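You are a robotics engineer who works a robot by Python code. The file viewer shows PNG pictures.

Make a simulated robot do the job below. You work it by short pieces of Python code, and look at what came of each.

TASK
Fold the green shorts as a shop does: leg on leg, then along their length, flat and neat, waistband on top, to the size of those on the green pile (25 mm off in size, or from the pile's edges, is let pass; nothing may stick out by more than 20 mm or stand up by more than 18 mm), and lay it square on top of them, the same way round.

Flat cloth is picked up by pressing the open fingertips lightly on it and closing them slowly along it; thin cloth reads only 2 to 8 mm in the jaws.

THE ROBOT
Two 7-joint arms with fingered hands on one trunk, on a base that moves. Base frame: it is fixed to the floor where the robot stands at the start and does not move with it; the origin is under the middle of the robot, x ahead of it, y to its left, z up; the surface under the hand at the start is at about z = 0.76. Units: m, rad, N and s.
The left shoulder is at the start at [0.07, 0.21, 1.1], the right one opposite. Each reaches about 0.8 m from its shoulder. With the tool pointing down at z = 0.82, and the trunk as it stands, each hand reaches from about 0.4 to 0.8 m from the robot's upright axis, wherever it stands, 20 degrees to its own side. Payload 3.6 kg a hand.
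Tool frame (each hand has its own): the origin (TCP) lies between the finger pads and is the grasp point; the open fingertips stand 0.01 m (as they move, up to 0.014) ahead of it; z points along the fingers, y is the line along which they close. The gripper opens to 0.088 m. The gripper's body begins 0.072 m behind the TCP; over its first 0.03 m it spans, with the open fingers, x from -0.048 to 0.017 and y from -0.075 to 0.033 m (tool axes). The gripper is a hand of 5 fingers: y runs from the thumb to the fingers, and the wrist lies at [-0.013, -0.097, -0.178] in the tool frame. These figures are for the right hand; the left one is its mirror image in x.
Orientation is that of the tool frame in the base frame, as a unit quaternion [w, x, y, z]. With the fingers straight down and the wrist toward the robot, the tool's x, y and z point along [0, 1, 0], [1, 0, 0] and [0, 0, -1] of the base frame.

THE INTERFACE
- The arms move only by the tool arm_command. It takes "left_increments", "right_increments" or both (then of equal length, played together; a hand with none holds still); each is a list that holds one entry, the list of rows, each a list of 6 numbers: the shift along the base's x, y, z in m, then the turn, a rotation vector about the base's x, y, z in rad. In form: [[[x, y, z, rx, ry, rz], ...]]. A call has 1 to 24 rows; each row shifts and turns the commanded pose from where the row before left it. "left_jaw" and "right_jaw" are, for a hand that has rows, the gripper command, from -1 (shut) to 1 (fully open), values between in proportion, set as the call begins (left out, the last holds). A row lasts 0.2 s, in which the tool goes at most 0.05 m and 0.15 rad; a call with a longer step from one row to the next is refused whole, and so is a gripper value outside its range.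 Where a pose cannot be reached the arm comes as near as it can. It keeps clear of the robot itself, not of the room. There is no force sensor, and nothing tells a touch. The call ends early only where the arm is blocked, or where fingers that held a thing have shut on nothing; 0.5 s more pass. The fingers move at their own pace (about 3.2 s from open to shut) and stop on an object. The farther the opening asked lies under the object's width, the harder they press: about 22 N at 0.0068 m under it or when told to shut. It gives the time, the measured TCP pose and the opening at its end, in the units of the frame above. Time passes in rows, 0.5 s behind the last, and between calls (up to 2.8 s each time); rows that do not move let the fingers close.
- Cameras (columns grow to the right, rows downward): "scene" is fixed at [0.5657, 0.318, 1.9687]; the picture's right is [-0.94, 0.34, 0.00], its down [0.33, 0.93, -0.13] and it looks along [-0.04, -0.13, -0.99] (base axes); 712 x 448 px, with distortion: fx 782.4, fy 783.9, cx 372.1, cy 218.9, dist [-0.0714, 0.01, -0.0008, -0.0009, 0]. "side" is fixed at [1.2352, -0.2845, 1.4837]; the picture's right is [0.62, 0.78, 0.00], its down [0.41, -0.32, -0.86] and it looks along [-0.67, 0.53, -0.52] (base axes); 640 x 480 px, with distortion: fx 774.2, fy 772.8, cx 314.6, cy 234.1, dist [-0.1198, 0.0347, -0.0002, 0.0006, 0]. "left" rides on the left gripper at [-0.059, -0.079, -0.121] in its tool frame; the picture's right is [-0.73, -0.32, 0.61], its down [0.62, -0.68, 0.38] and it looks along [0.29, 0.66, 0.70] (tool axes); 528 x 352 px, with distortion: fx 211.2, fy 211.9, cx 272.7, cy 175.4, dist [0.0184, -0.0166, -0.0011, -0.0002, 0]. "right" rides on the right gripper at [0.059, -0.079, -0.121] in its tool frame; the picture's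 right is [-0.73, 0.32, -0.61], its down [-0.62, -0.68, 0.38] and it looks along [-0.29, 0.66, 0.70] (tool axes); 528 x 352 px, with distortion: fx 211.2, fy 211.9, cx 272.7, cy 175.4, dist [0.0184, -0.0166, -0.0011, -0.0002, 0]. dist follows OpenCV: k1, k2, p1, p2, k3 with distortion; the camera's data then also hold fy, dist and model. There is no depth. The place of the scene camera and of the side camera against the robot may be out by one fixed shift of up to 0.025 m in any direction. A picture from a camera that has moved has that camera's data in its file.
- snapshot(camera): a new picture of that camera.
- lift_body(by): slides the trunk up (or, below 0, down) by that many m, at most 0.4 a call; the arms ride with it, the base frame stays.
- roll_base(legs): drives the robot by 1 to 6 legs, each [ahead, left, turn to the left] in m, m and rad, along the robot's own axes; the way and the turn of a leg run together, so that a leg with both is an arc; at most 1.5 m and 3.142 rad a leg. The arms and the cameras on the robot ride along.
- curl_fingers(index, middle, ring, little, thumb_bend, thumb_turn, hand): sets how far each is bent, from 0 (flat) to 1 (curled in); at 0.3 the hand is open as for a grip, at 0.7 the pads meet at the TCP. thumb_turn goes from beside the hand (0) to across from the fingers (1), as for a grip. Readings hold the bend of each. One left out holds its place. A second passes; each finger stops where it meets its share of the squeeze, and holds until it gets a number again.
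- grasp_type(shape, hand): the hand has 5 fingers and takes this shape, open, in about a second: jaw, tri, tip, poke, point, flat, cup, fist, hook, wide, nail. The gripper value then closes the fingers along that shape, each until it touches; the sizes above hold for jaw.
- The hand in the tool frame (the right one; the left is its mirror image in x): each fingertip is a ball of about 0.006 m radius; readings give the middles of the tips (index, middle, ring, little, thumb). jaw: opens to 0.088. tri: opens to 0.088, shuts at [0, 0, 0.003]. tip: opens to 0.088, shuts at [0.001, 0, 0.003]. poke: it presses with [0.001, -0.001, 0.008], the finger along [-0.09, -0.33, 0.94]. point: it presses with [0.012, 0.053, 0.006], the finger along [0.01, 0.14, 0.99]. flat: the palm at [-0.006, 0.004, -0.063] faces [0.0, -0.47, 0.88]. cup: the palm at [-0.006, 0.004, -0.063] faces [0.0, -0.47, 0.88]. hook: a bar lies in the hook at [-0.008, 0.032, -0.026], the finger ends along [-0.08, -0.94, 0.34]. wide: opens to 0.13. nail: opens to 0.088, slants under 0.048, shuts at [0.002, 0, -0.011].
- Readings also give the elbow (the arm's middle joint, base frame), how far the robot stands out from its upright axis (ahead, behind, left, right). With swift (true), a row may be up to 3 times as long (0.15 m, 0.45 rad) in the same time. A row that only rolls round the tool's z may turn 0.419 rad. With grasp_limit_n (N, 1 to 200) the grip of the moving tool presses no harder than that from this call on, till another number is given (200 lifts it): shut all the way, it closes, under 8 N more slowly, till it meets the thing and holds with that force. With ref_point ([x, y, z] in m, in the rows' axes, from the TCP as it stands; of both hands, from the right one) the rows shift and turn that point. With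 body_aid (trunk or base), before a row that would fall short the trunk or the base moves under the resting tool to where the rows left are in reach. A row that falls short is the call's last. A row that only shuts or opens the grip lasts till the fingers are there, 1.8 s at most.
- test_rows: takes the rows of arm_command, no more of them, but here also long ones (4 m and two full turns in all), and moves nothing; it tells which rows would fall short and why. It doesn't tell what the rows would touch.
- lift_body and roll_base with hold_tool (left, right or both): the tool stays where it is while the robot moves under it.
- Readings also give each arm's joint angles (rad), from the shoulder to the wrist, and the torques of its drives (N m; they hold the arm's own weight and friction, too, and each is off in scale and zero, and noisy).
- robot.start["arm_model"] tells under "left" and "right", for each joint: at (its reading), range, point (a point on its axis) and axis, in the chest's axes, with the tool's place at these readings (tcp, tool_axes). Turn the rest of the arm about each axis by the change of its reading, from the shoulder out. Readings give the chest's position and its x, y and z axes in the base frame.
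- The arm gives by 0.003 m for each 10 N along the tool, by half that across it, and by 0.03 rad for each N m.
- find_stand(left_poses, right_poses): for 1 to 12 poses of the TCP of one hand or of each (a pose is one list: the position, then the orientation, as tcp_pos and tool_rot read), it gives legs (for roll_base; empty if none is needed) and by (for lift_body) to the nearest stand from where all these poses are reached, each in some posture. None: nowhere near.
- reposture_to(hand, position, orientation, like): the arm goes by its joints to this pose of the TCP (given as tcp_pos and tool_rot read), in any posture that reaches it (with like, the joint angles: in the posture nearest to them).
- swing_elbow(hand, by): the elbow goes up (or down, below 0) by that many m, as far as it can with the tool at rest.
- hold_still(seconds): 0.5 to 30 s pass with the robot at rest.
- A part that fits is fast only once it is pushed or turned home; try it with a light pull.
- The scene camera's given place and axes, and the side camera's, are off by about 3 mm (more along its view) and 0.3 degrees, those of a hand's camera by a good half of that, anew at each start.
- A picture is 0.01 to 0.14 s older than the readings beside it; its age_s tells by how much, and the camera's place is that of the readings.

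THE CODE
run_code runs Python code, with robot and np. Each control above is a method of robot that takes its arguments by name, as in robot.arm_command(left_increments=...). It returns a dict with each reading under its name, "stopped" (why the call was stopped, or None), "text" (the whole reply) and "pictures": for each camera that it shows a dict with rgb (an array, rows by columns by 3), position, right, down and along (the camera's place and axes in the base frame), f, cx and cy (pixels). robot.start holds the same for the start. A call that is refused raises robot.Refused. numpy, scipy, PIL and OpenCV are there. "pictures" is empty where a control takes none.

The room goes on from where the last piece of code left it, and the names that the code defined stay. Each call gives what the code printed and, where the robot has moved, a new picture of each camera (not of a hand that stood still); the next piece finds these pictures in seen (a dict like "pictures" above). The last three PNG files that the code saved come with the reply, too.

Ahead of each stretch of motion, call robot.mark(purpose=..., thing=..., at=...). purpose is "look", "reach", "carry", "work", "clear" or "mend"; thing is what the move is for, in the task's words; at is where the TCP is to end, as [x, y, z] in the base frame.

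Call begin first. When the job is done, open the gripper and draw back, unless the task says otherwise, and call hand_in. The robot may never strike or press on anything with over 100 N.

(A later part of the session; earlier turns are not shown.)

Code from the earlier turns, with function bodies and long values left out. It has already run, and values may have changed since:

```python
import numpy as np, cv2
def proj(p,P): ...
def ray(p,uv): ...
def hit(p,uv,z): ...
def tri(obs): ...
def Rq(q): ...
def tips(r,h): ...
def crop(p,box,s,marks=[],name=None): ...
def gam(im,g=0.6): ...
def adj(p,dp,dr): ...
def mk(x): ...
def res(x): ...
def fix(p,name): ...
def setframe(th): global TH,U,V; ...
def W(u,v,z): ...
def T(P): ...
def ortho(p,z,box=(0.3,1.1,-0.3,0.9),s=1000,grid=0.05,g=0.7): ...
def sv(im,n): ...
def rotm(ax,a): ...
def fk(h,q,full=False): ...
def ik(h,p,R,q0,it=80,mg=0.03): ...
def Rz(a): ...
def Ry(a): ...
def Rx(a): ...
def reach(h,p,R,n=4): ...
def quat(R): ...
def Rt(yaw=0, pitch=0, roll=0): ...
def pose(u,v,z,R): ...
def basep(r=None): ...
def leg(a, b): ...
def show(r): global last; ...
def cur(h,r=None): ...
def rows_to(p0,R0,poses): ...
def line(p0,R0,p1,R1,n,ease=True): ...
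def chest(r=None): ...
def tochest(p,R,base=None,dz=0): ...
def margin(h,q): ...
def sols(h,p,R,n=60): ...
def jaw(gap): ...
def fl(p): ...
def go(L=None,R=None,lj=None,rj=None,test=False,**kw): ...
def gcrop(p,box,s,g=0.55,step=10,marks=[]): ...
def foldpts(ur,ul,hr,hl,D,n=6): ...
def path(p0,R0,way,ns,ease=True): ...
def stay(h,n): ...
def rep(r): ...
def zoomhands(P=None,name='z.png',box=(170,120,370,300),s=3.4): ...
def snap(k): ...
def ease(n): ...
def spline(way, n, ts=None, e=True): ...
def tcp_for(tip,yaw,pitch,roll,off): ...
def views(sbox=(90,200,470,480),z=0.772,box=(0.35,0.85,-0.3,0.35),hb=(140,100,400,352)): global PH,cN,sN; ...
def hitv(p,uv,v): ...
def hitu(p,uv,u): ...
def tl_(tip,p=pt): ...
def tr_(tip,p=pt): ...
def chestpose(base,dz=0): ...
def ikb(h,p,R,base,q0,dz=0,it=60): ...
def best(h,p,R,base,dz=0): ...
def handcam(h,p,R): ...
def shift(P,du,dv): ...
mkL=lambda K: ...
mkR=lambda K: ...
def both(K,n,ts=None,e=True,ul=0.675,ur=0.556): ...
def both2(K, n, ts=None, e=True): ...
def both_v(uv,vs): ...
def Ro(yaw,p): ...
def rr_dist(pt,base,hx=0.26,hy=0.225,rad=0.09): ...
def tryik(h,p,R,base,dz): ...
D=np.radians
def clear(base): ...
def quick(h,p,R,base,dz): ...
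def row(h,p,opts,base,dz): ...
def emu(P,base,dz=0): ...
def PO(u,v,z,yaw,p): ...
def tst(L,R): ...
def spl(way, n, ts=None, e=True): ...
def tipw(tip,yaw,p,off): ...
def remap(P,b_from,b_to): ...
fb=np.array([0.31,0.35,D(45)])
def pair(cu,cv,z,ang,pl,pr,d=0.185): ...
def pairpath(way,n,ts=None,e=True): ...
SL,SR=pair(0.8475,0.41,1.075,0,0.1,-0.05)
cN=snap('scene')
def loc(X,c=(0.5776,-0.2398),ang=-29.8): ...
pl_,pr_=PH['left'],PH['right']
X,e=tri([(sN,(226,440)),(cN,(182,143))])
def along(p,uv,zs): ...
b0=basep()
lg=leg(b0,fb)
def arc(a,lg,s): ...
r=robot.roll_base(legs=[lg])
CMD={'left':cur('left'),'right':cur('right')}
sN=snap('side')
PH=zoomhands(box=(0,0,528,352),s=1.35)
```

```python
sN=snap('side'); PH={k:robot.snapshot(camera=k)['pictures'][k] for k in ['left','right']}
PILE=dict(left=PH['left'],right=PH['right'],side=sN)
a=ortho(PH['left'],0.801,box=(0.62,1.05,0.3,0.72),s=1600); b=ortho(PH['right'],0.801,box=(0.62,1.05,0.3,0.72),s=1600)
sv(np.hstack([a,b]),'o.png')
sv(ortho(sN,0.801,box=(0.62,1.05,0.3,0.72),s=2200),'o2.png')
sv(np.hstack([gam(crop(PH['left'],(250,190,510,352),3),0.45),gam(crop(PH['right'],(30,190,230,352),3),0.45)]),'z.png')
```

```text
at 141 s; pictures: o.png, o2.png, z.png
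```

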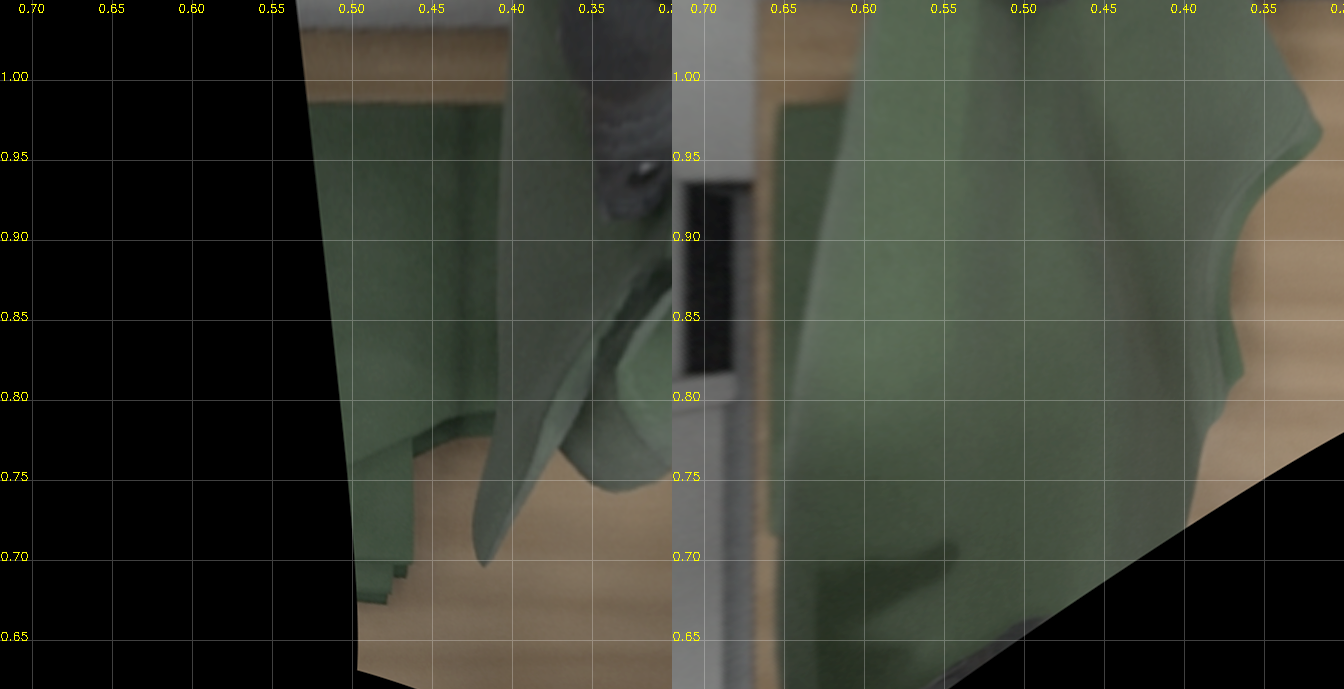

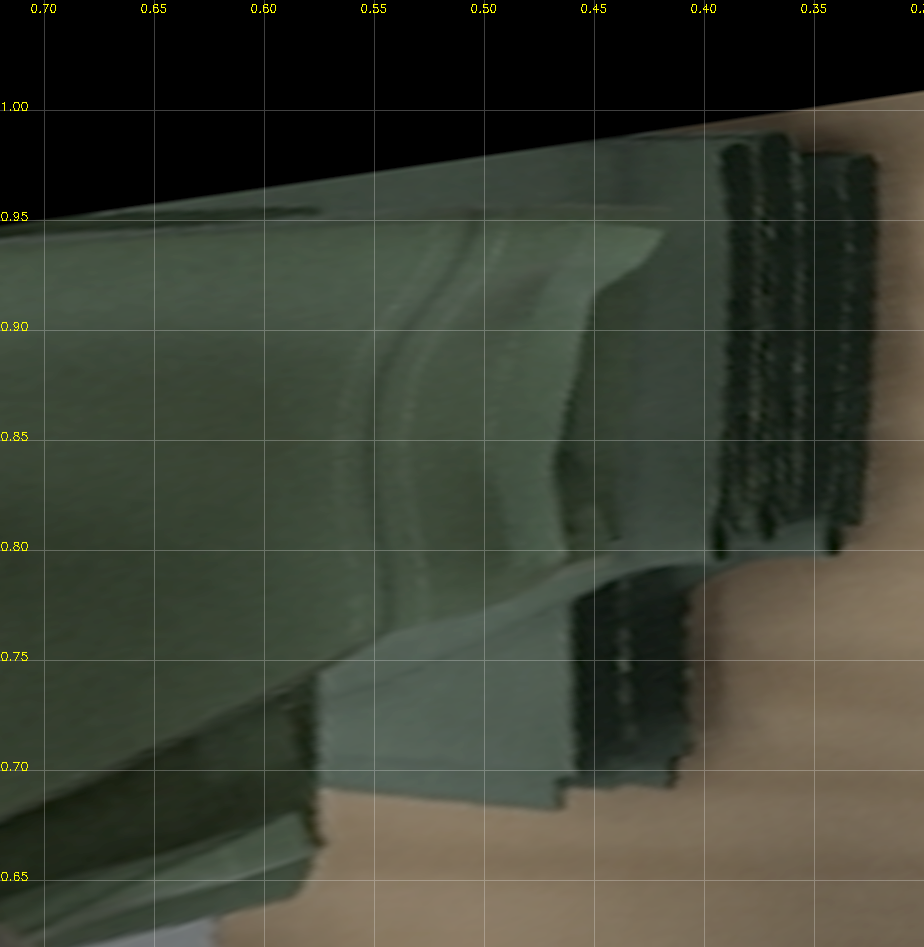

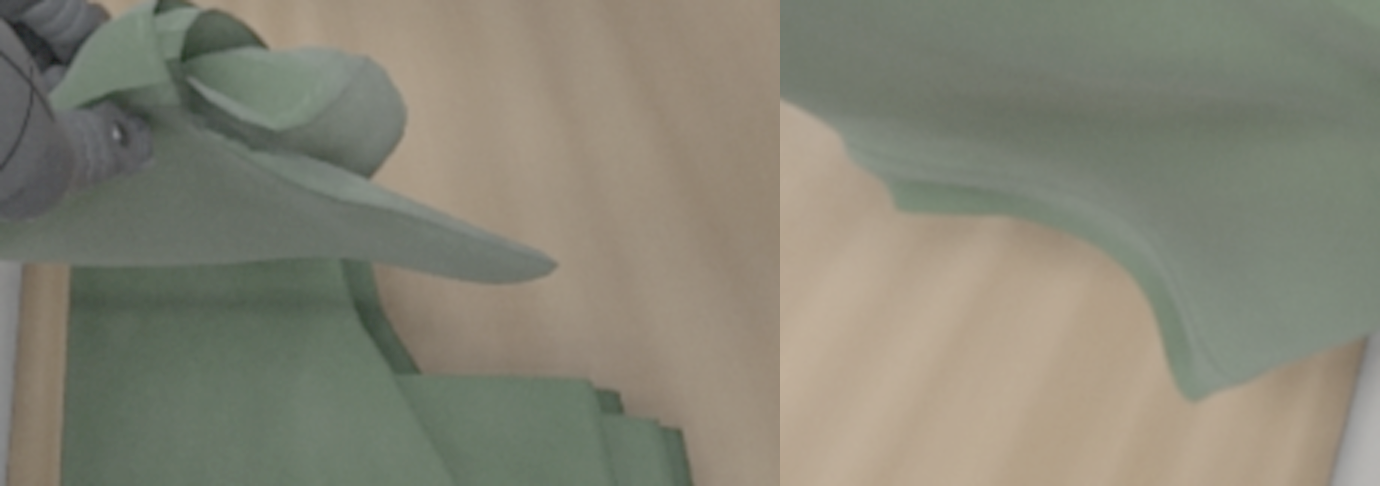

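```python
Z=0.801
way=[(0.8442,0.411,1.074,0.1,0.1,-0.05,0.1835),(0.8465,0.418,Z+0.23,0,0.1,-0.05,0.185),(0.8475,0.432,Z+0.197,0,0.12,-0.07,0.185),(0.8475,0.455,Z+0.172,0,0.18,-0.12,0.185),(0.8475,0.49,Z+0.146,0,0.3,-0.2,0.185),(0.8475,0.53,Z+0.115,0,0.45,-0.32,0.185),(0.8475,0.575,Z+0.072,0,0.6,-0.45,0.185),(0.8475,0.598,Z+0.05,0,0.67,-0.5,0.185)]
w=np.array(way); ts=np.r_[0,np.cumsum(np.hypot(np.diff(w[:,1]),np.diff(w[:,2])))]; ts/=ts[-1]
L,R=pairpath(way,18,ts)
print(tst(L,R))
for pl,pr in [(0.7,-0.5),(0.8,-0.6),(0.9,-0.7)]:
    e=pair(0.8475,0.63,Z+0.022,0,pl,pr)
    print(pl,pr,tst(L+[e[0]],R+[e[1]]))
```

```text
every row is in reach
0.7 -0.5 every row is in reach
0.8 -0.6 right hand would fall short: row 19 (row 19: joint 6 at its end (1 is at the shoulder); short by 0.004 m and 0.017 rad; no clear posture reaches the last pose from here; it does with the base 0.1 m ahead and 0.0 to the left; it do
0.9 -0.7 left hand would fall short: row 19 (row 19: joint 6 at its end (1 is at the shoulder); short by 0.005 m and 0.035 rad; the last pose is in reach with the trunk moved by -0.15 m; with body_aid the robot looks for a place from which
right hand would fall short: row 19 (row 19: joint 6 at its end (1 is at the shoulder); short by 0.016 m and 0.07 rad; no clear posture reaches the last pose from here; it does with the base 0.1 m ahead and 0.0 to the left and the
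at 141 s; pictures: scene, side
```

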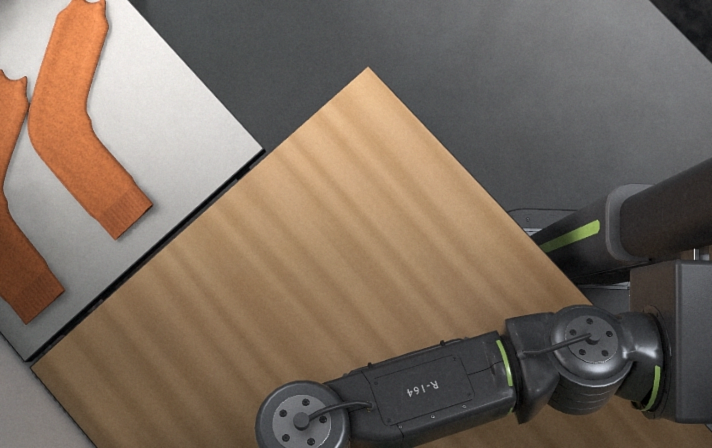

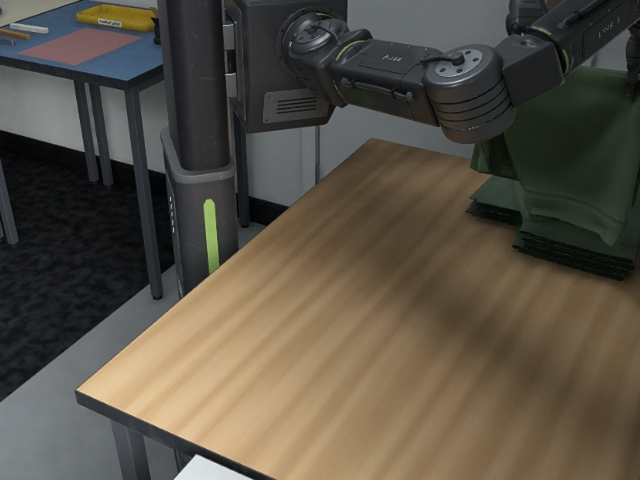

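```python
w=np.array(way[:6]); ts=np.r_[0,np.cumsum(np.hypot(np.diff(w[:,1]),np.diff(w[:,2])))]; ts/=ts[-1]
L,R=pairpath(way[:6],13,ts)
robot.mark(purpose='carry',thing='folded green shorts (lay on the green pile)',at=[float(x) for x in R[-1][0]])
r=go(L,R); rep(r)
def pv(sb=(440,100,640,300),hb=(0,0,528,352)):
    global sN,PH
    sN=snap('side'); sv(gam(gcrop(sN,sb,1100/(sb[2]-sb[0]),step=20),0.8),'a.png')
    PH=zoomhands(box=hb,s=720/(hb[2]-hb[0]))
pv()
```

```text
stopped None clock 144.2 base [0.3028 0.3506 0.7881] chest z 1.0949
left [0.7552 0.5292 0.9158] z-axis [ 0.18 -0.4  -0.9 ] y-axis [ 0.36 -0.83  0.44] gap 0.0 q [1.337, 0.094, -1.421, 1.271, 2.227, -0.927, -1.105] elb [0.41 0.76 1.03]
right [0.9388 0.5284 0.9161] z-axis [-0.07 -0.3  -0.95] y-axis [ 0.22  0.92 -0.31] gap 0.0 q [1.792, 0.949, -1.84, 1.386, 1.754, -1.18, -0.143] elb [0.81 0.23 1.13]
left [14.24, -0.93, 6.09, 2.1, 0.73, -0.37, 0.14] [[0.7506, 0.5248, 0.9133], [0.766, 0.5301, 0.9121], [0.7769, 0.5373, 0.9161], [0.7981, 0.5197, 0.9399], [0.7505, 0.5418, 0.9057]] [0.7, 0.71, 0.71, 0.46, 0.62, 1.0]
right [20.38, -0.45, 7.71, -2.01, -1.07, 0.48, -0.14] [[0.935, 0.5316, 0.9113], [0.9473, 0.526, 0.9121], [0.9619, 0.5221, 0.9148], [0.9822, 0.5525, 0.9141], [0.9342, 0.5157, 0.9165]] [0.7, 0.71, 0.72, 0.46, 0.66, 1.0]
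at 144 s; pictures: scene, right, left, side, a.png, z.png
```

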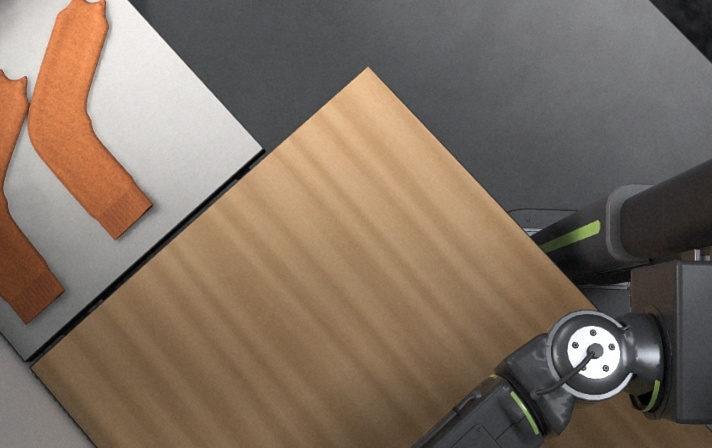

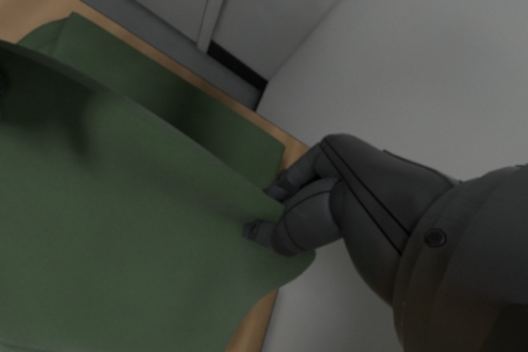

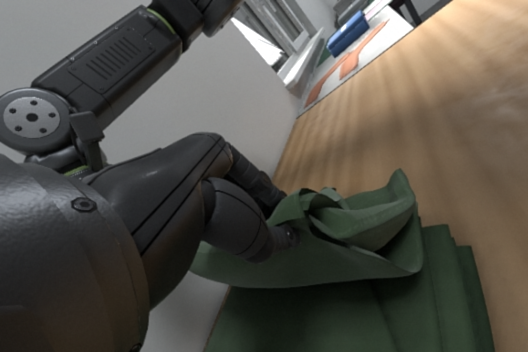

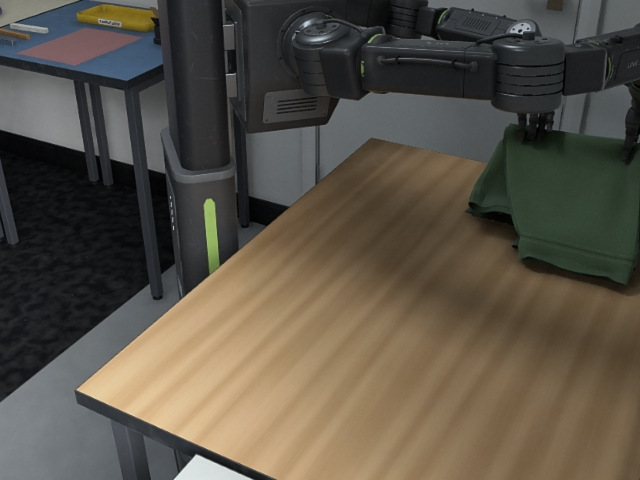

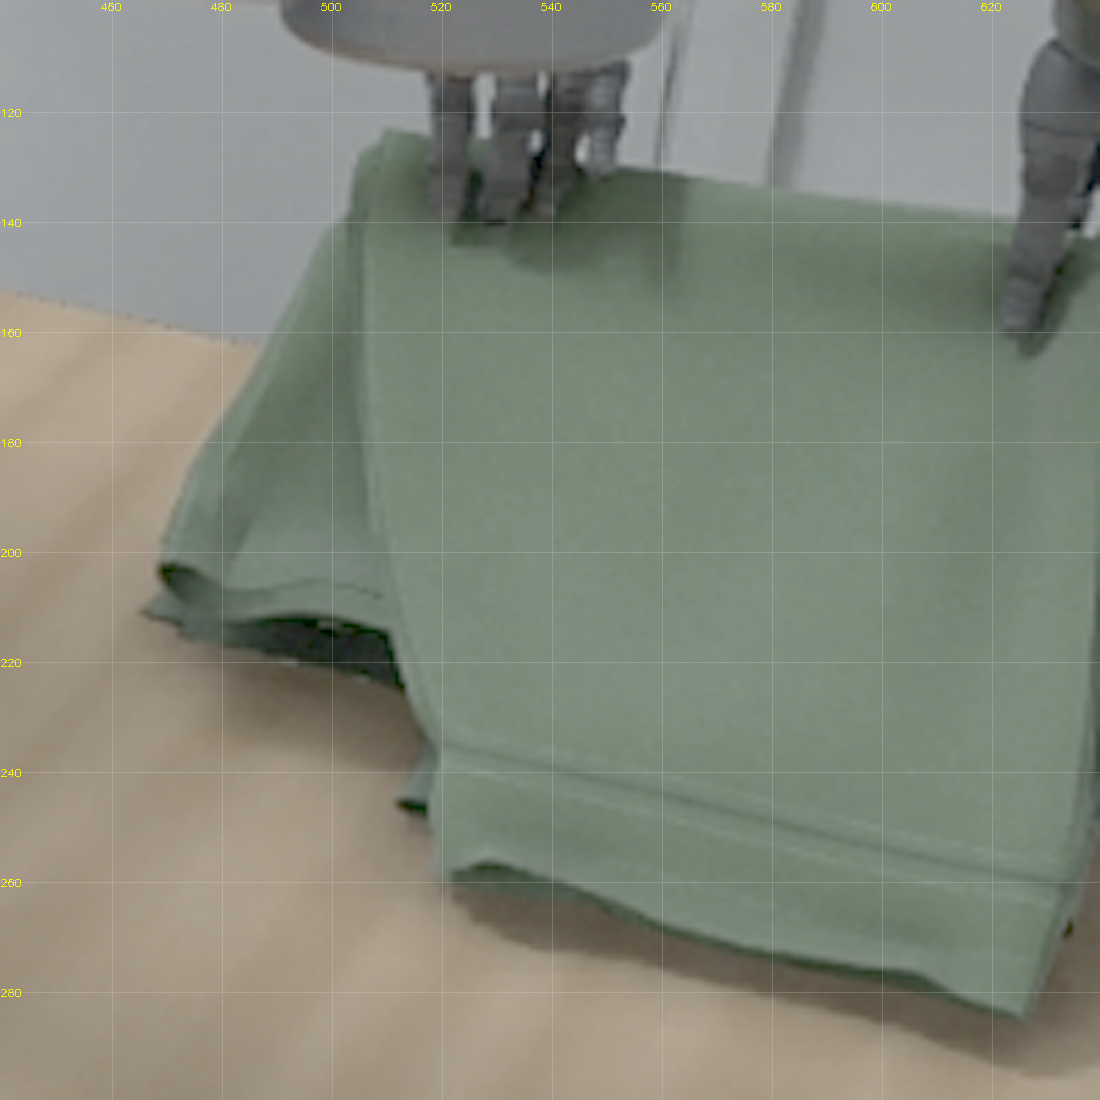

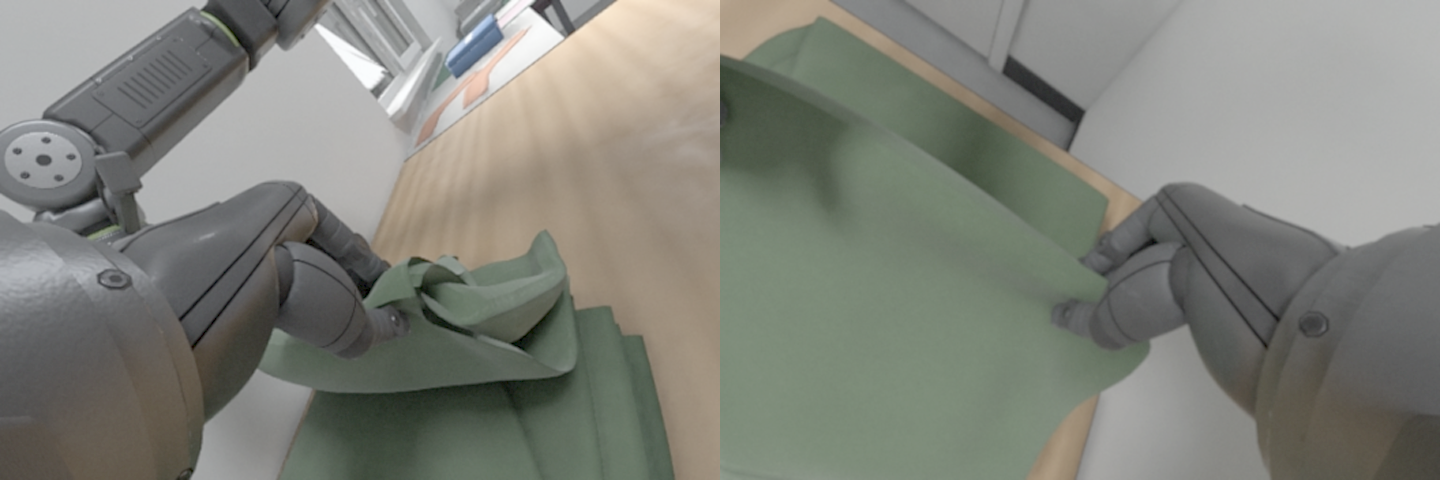

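```python
sv(gam(crop(PH['left'],(260,140,510,352),4.4),0.45),'z.png')
a=ortho(PH['left'],0.803,box=(0.62,1.05,0.3,0.72),s=1600); b=ortho(PH['right'],0.801,box=(0.62,1.05,0.3,0.72),s=1600)
sv(np.hstack([a,b]),'o.png')
X,e=tri([(sN,(469,202.5)),(PH['left'],(400,169))]); print('upper hem corner',np.round(T(X),4),e)
```

```text
upper hem corner [0.6984 0.415  0.8194] [array([0.6, 0.1]), array([ 0.9, -0.5])]
at 144 s; pictures: z.png, o.png
```

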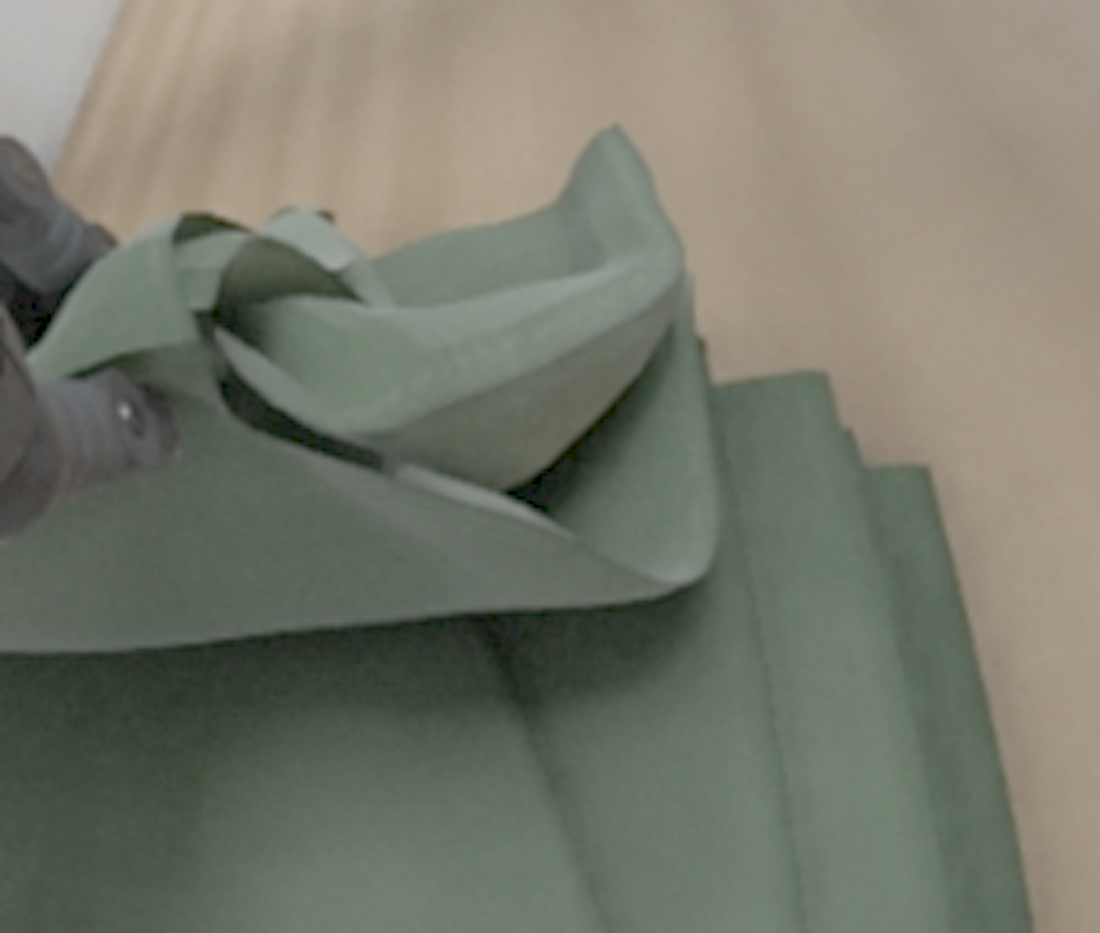

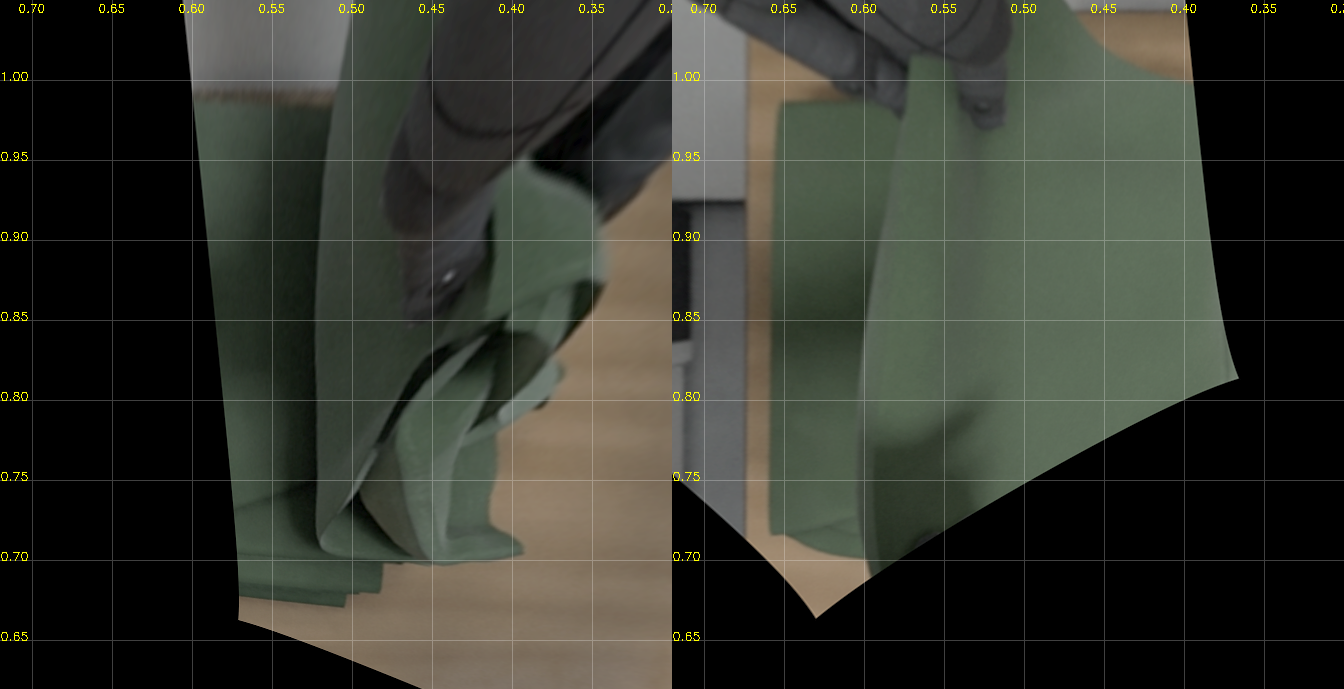

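```python
way2=[(0.8475,0.53,Z+0.115,0,0.45,-0.32,0.185),(0.8475,0.578,Z+0.074,0,0.6,-0.45,0.185),(0.8475,0.612,Z+0.04,0,0.68,-0.5,0.185)]
L,R=pairpath(way2,7,[0,0.56,1])
robot.mark(purpose='carry',thing='folded green shorts (lay on the green pile)',at=[float(x) for x in R[-1][0]])
r=go(L,R); rep(r); pv()
sv(ortho(sN,0.815,box=(0.62,1.05,0.3,0.72),s=2200),'o2.png')
```

```text
stopped None clock 146.2 base [0.3028 0.3506 0.7881] chest z 1.095
left [0.7546 0.6109 0.8409] z-axis [ 0.25 -0.58 -0.78] y-axis [ 0.31 -0.71  0.63] gap 0.0 q [1.094, 0.072, -1.218, 0.852, 2.36, -1.22, -1.588] elb [0.4  0.74 0.96]
right [0.9391 0.6117 0.8407] z-axis [-0.11 -0.46 -0.88] y-axis [ 0.2   0.86 -0.47] gap 0.0 q [1.583, 0.501, -1.827, 0.813, 1.791, -1.248, -0.264] elb [0.79 0.37 1.09]
left [13.99, -0.93, 4.54, 2.44, 0.5, -0.54, 0.06] [[0.7501, 0.6061, 0.8389], [0.7652, 0.6105, 0.8389], [0.7762, 0.6191, 0.8415], [0.7949, 0.6069, 0.8702], [0.7521, 0.6211, 0.8293]] [0.7, 0.71, 0.71, 0.46, 0.62, 1.0]
right [24.63, 0.6, 5.11, -1.97, -0.73, 0.38, -0.13] [[0.9351, 0.614, 0.8356], [0.9474, 0.6086, 0.8368], [0.9622, 0.6052, 0.8395], [0.9823, 0.635, 0.8327], [0.9346, 0.5993, 0.8435]] [0.7, 0.71, 0.72, 0.46, 0.66, 1.0]
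at 147 s; pictures: scene, right, left, side, a.png, z.png, o2.png
```

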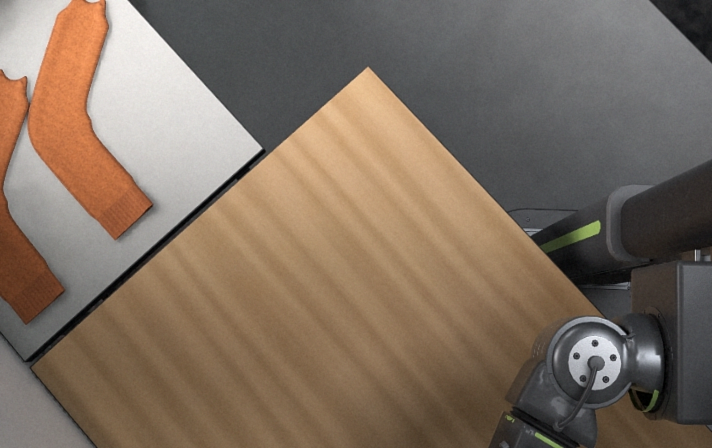

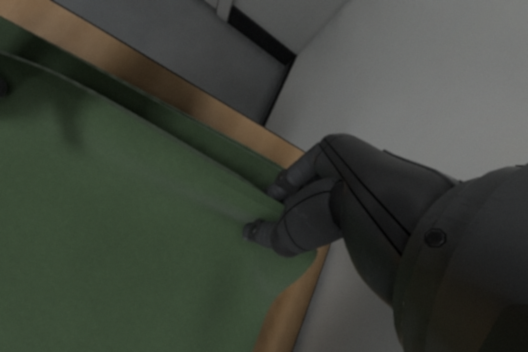

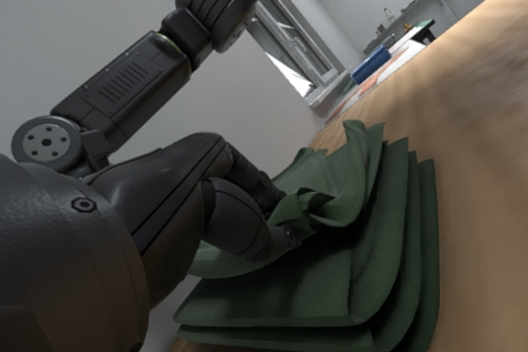

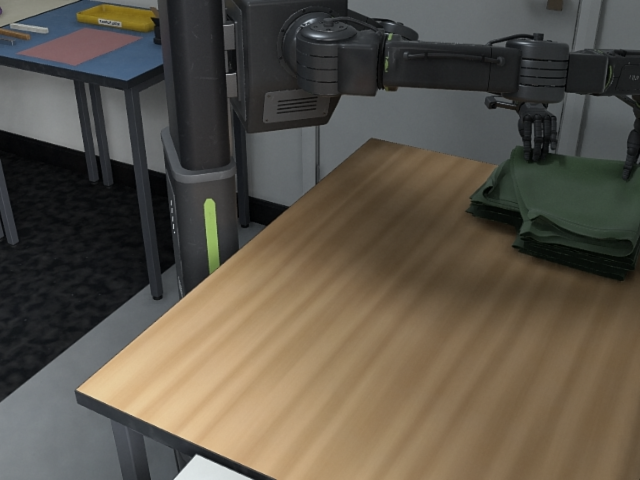

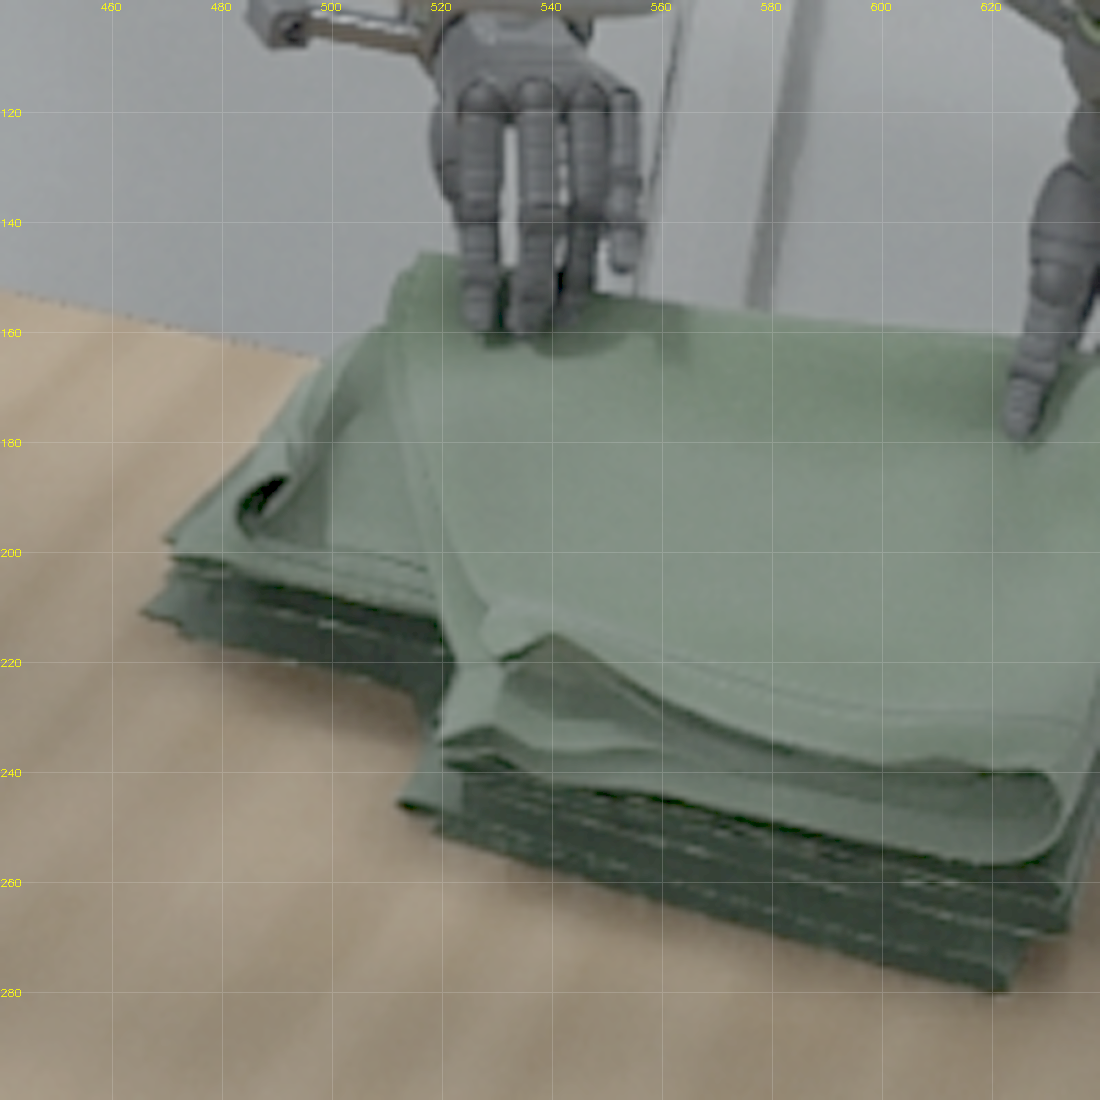

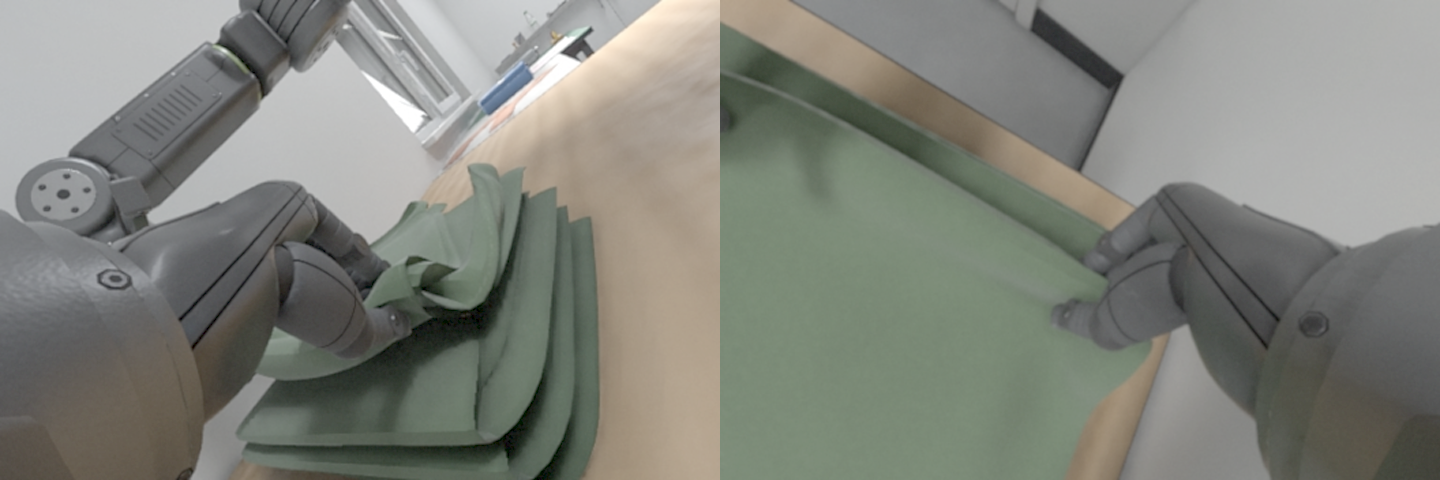

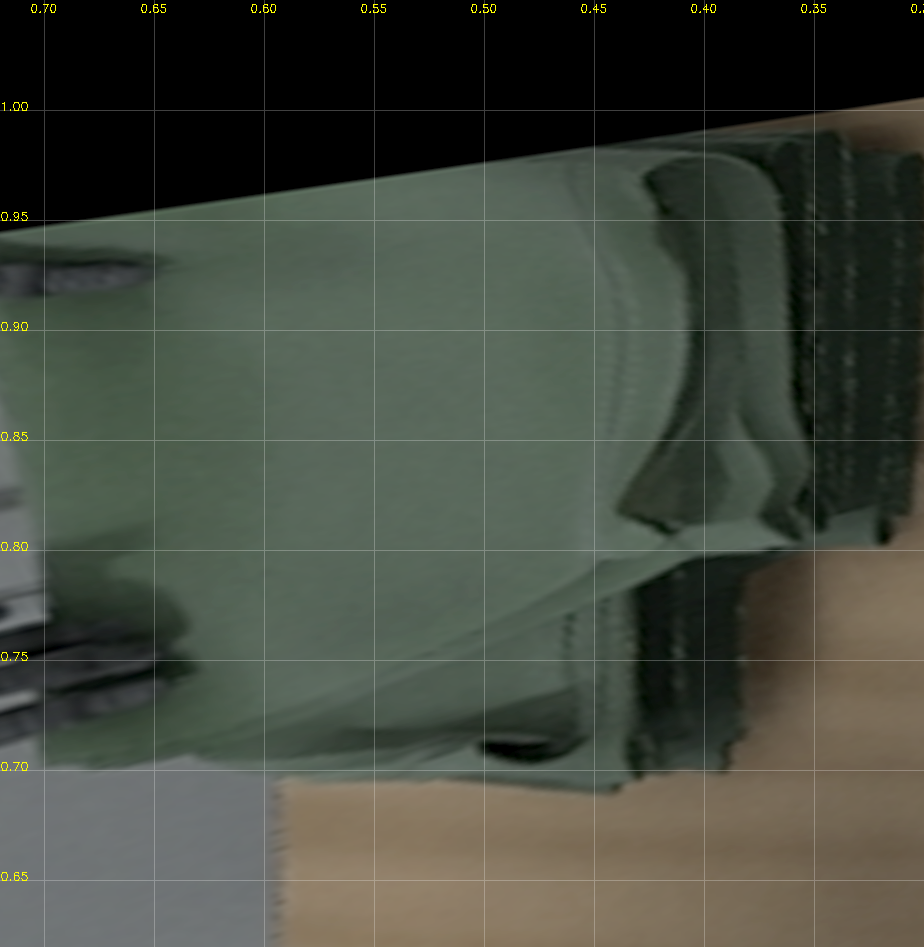

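```python
sv(gam(crop(PH['left'],(250,100,450,300),5.5),0.45),'z.png')
sv(gam(gcrop(sN,(455,135,575,255),9,step=10),0.7),'a.png')
for nm,a,b in [('upper hem',(491,186),(345,121)),('lower hem',(471,201),(384,123)),('pile hem',(469.5,198),(408,138)),('waist top',(539.5,215),(303,148)),('waist low',(520,235),(325,149))]:
    X,e=tri([(sN,a),(PH['left'],b)]); print(nm,np.round(T(X),4),e)
for uv in [(520,238),(560,245),(590,252),(618,256.5)]: print(np.round(T(hit(sN,uv,0.803)),4))
```

```text
upper hem [0.7243 0.4536 0.8407] [array([ 0.9, -0. ]), array([ 1.1, -0.8])]
lower hem [0.6956 0.4405 0.809 ] [array([1.1, 0.2]), array([ 1.4, -1.2])]
pile hem [0.6808 0.479  0.793 ] [array([0.7, 0.1]), array([ 1.1, -0.9])]
waist top [0.8242 0.3972 0.8376] [array([ 0., -0.]), array([-0., -0.])]
waist low [0.805  0.3711 0.8079] [array([ 1.5, -0.3]), array([ 1.4, -0.6])]
[0.804  0.3677 0.803 ]
[0.8688 0.3775 0.803 ]
[0.9176 0.3793 0.803 ]
[0.9612 0.3872 0.803 ]
at 147 s; pictures: z.png, a.png
```

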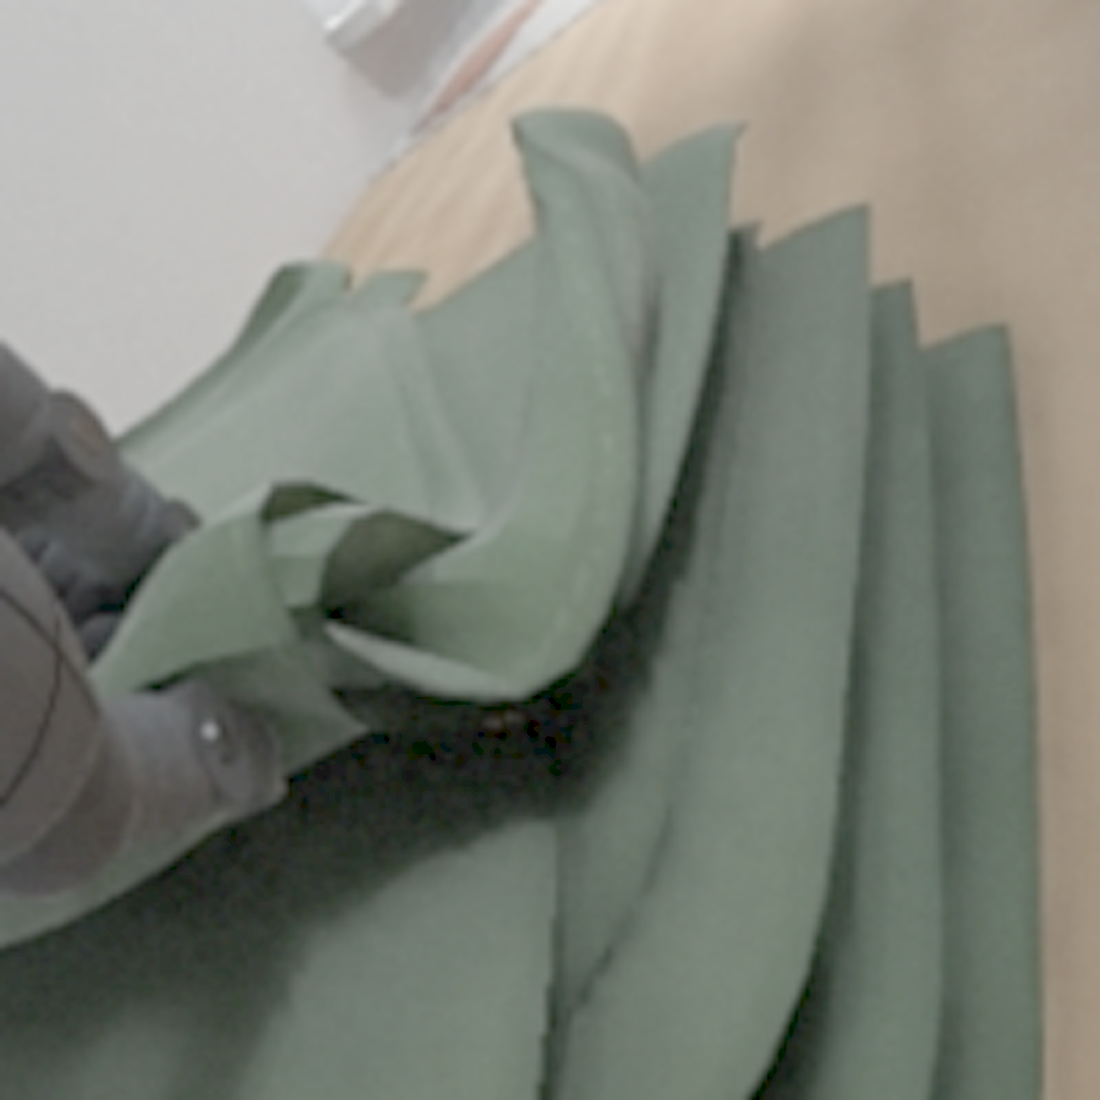

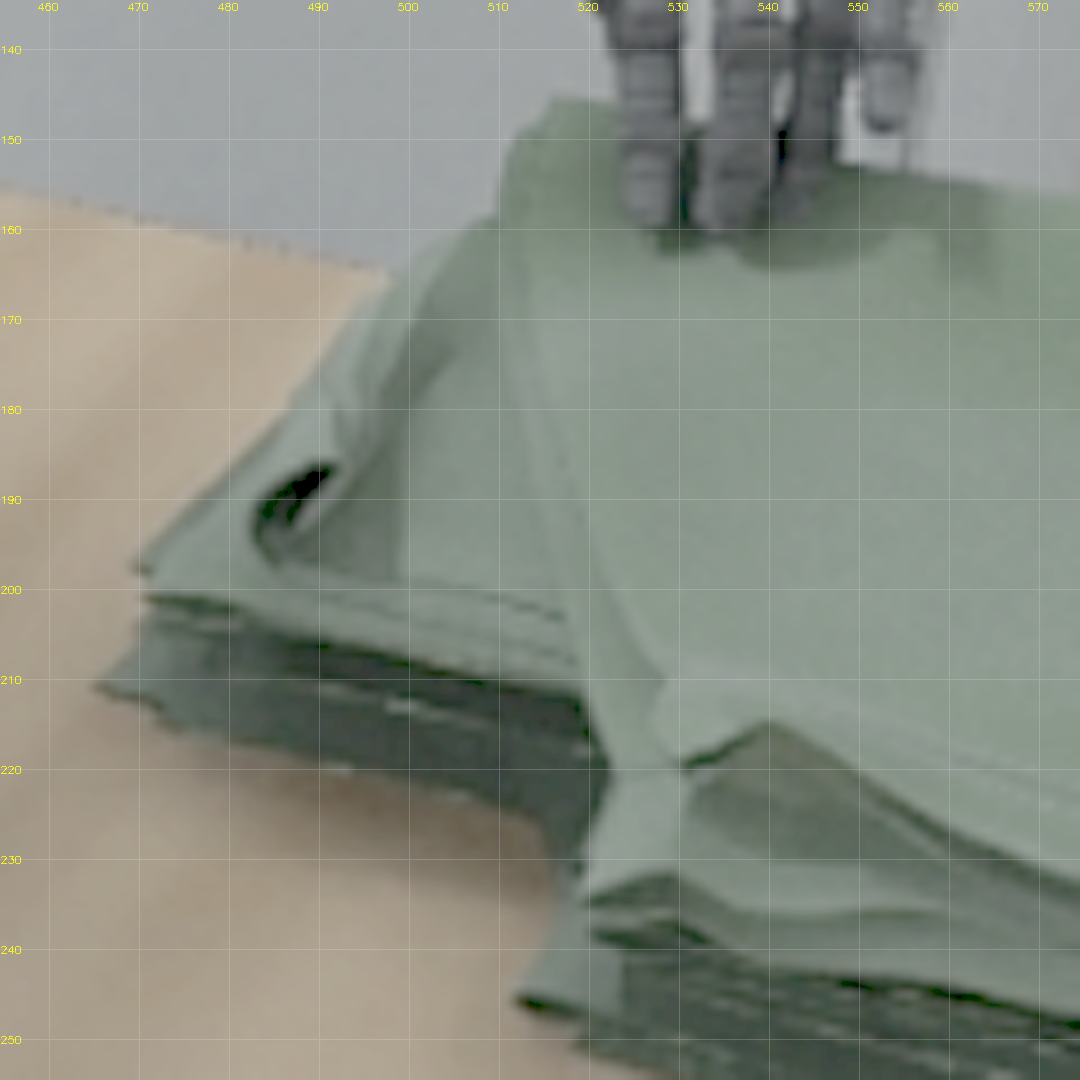

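```python
L=spl([(0.755,0.612,0.841,-66.5,0.68),(0.7545,0.626,0.832,-66.5,0.7),(0.754,0.633,0.8235,-66.5,0.7)],4)
R=spl([(0.940,0.612,0.841,76.5,-0.5),(0.941,0.621,0.831,76.5,-0.5),(0.942,0.626,0.822,76.5,-0.5)],4)
print(tst(L,R))
robot.mark(purpose='carry',thing='folded green shorts (set the fold down on the pile)',at=[float(x) for x in R[-1][0]])
r=go(L,R); rep(r); pv()
for nm,a,b in []: pass
```

```text
every row is in reach
stopped None clock 148.0 base [0.3027 0.3505 0.7881] chest z 1.0951
left [0.7541 0.6308 0.8274] z-axis [ 0.26 -0.6  -0.76] y-axis [ 0.3  -0.7   0.65] gap 0.0 q [1.091, 0.023, -1.185, 0.668, 2.379, -1.321, -1.691] elb [0.41 0.73 0.96]
right [0.9405 0.6259 0.8237] z-axis [-0.11 -0.46 -0.88] y-axis [ 0.2   0.86 -0.48] gap 0.0 q [1.527, 0.403, -1.806, 0.641, 1.801, -1.244, -0.335] elb [0.77 0.39 1.08]
left [10.72, 2.47, 0.48, -0.32, -1.59, -0.64, 0.06] [[0.7497, 0.626, 0.8255], [0.7648, 0.6304, 0.8255], [0.7765, 0.6392, 0.8285], [0.7941, 0.6277, 0.8573], [0.7518, 0.6415, 0.8147]] [0.71, 0.7, 0.71, 0.46, 0.62, 1.0]
right [22.76, 1.6, 2.67, -2.6, -1.23, 0.46, -0.21] [[0.9365, 0.6282, 0.8186], [0.9488, 0.6228, 0.8198], [0.9641, 0.6207, 0.8233], [0.9837, 0.6492, 0.8156], [0.936, 0.6135, 0.8265]] [0.7, 0.71, 0.72, 0.46, 0.65, 1.0]
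at 149 s; pictures: scene, right, left, side, a.png, z.png
```

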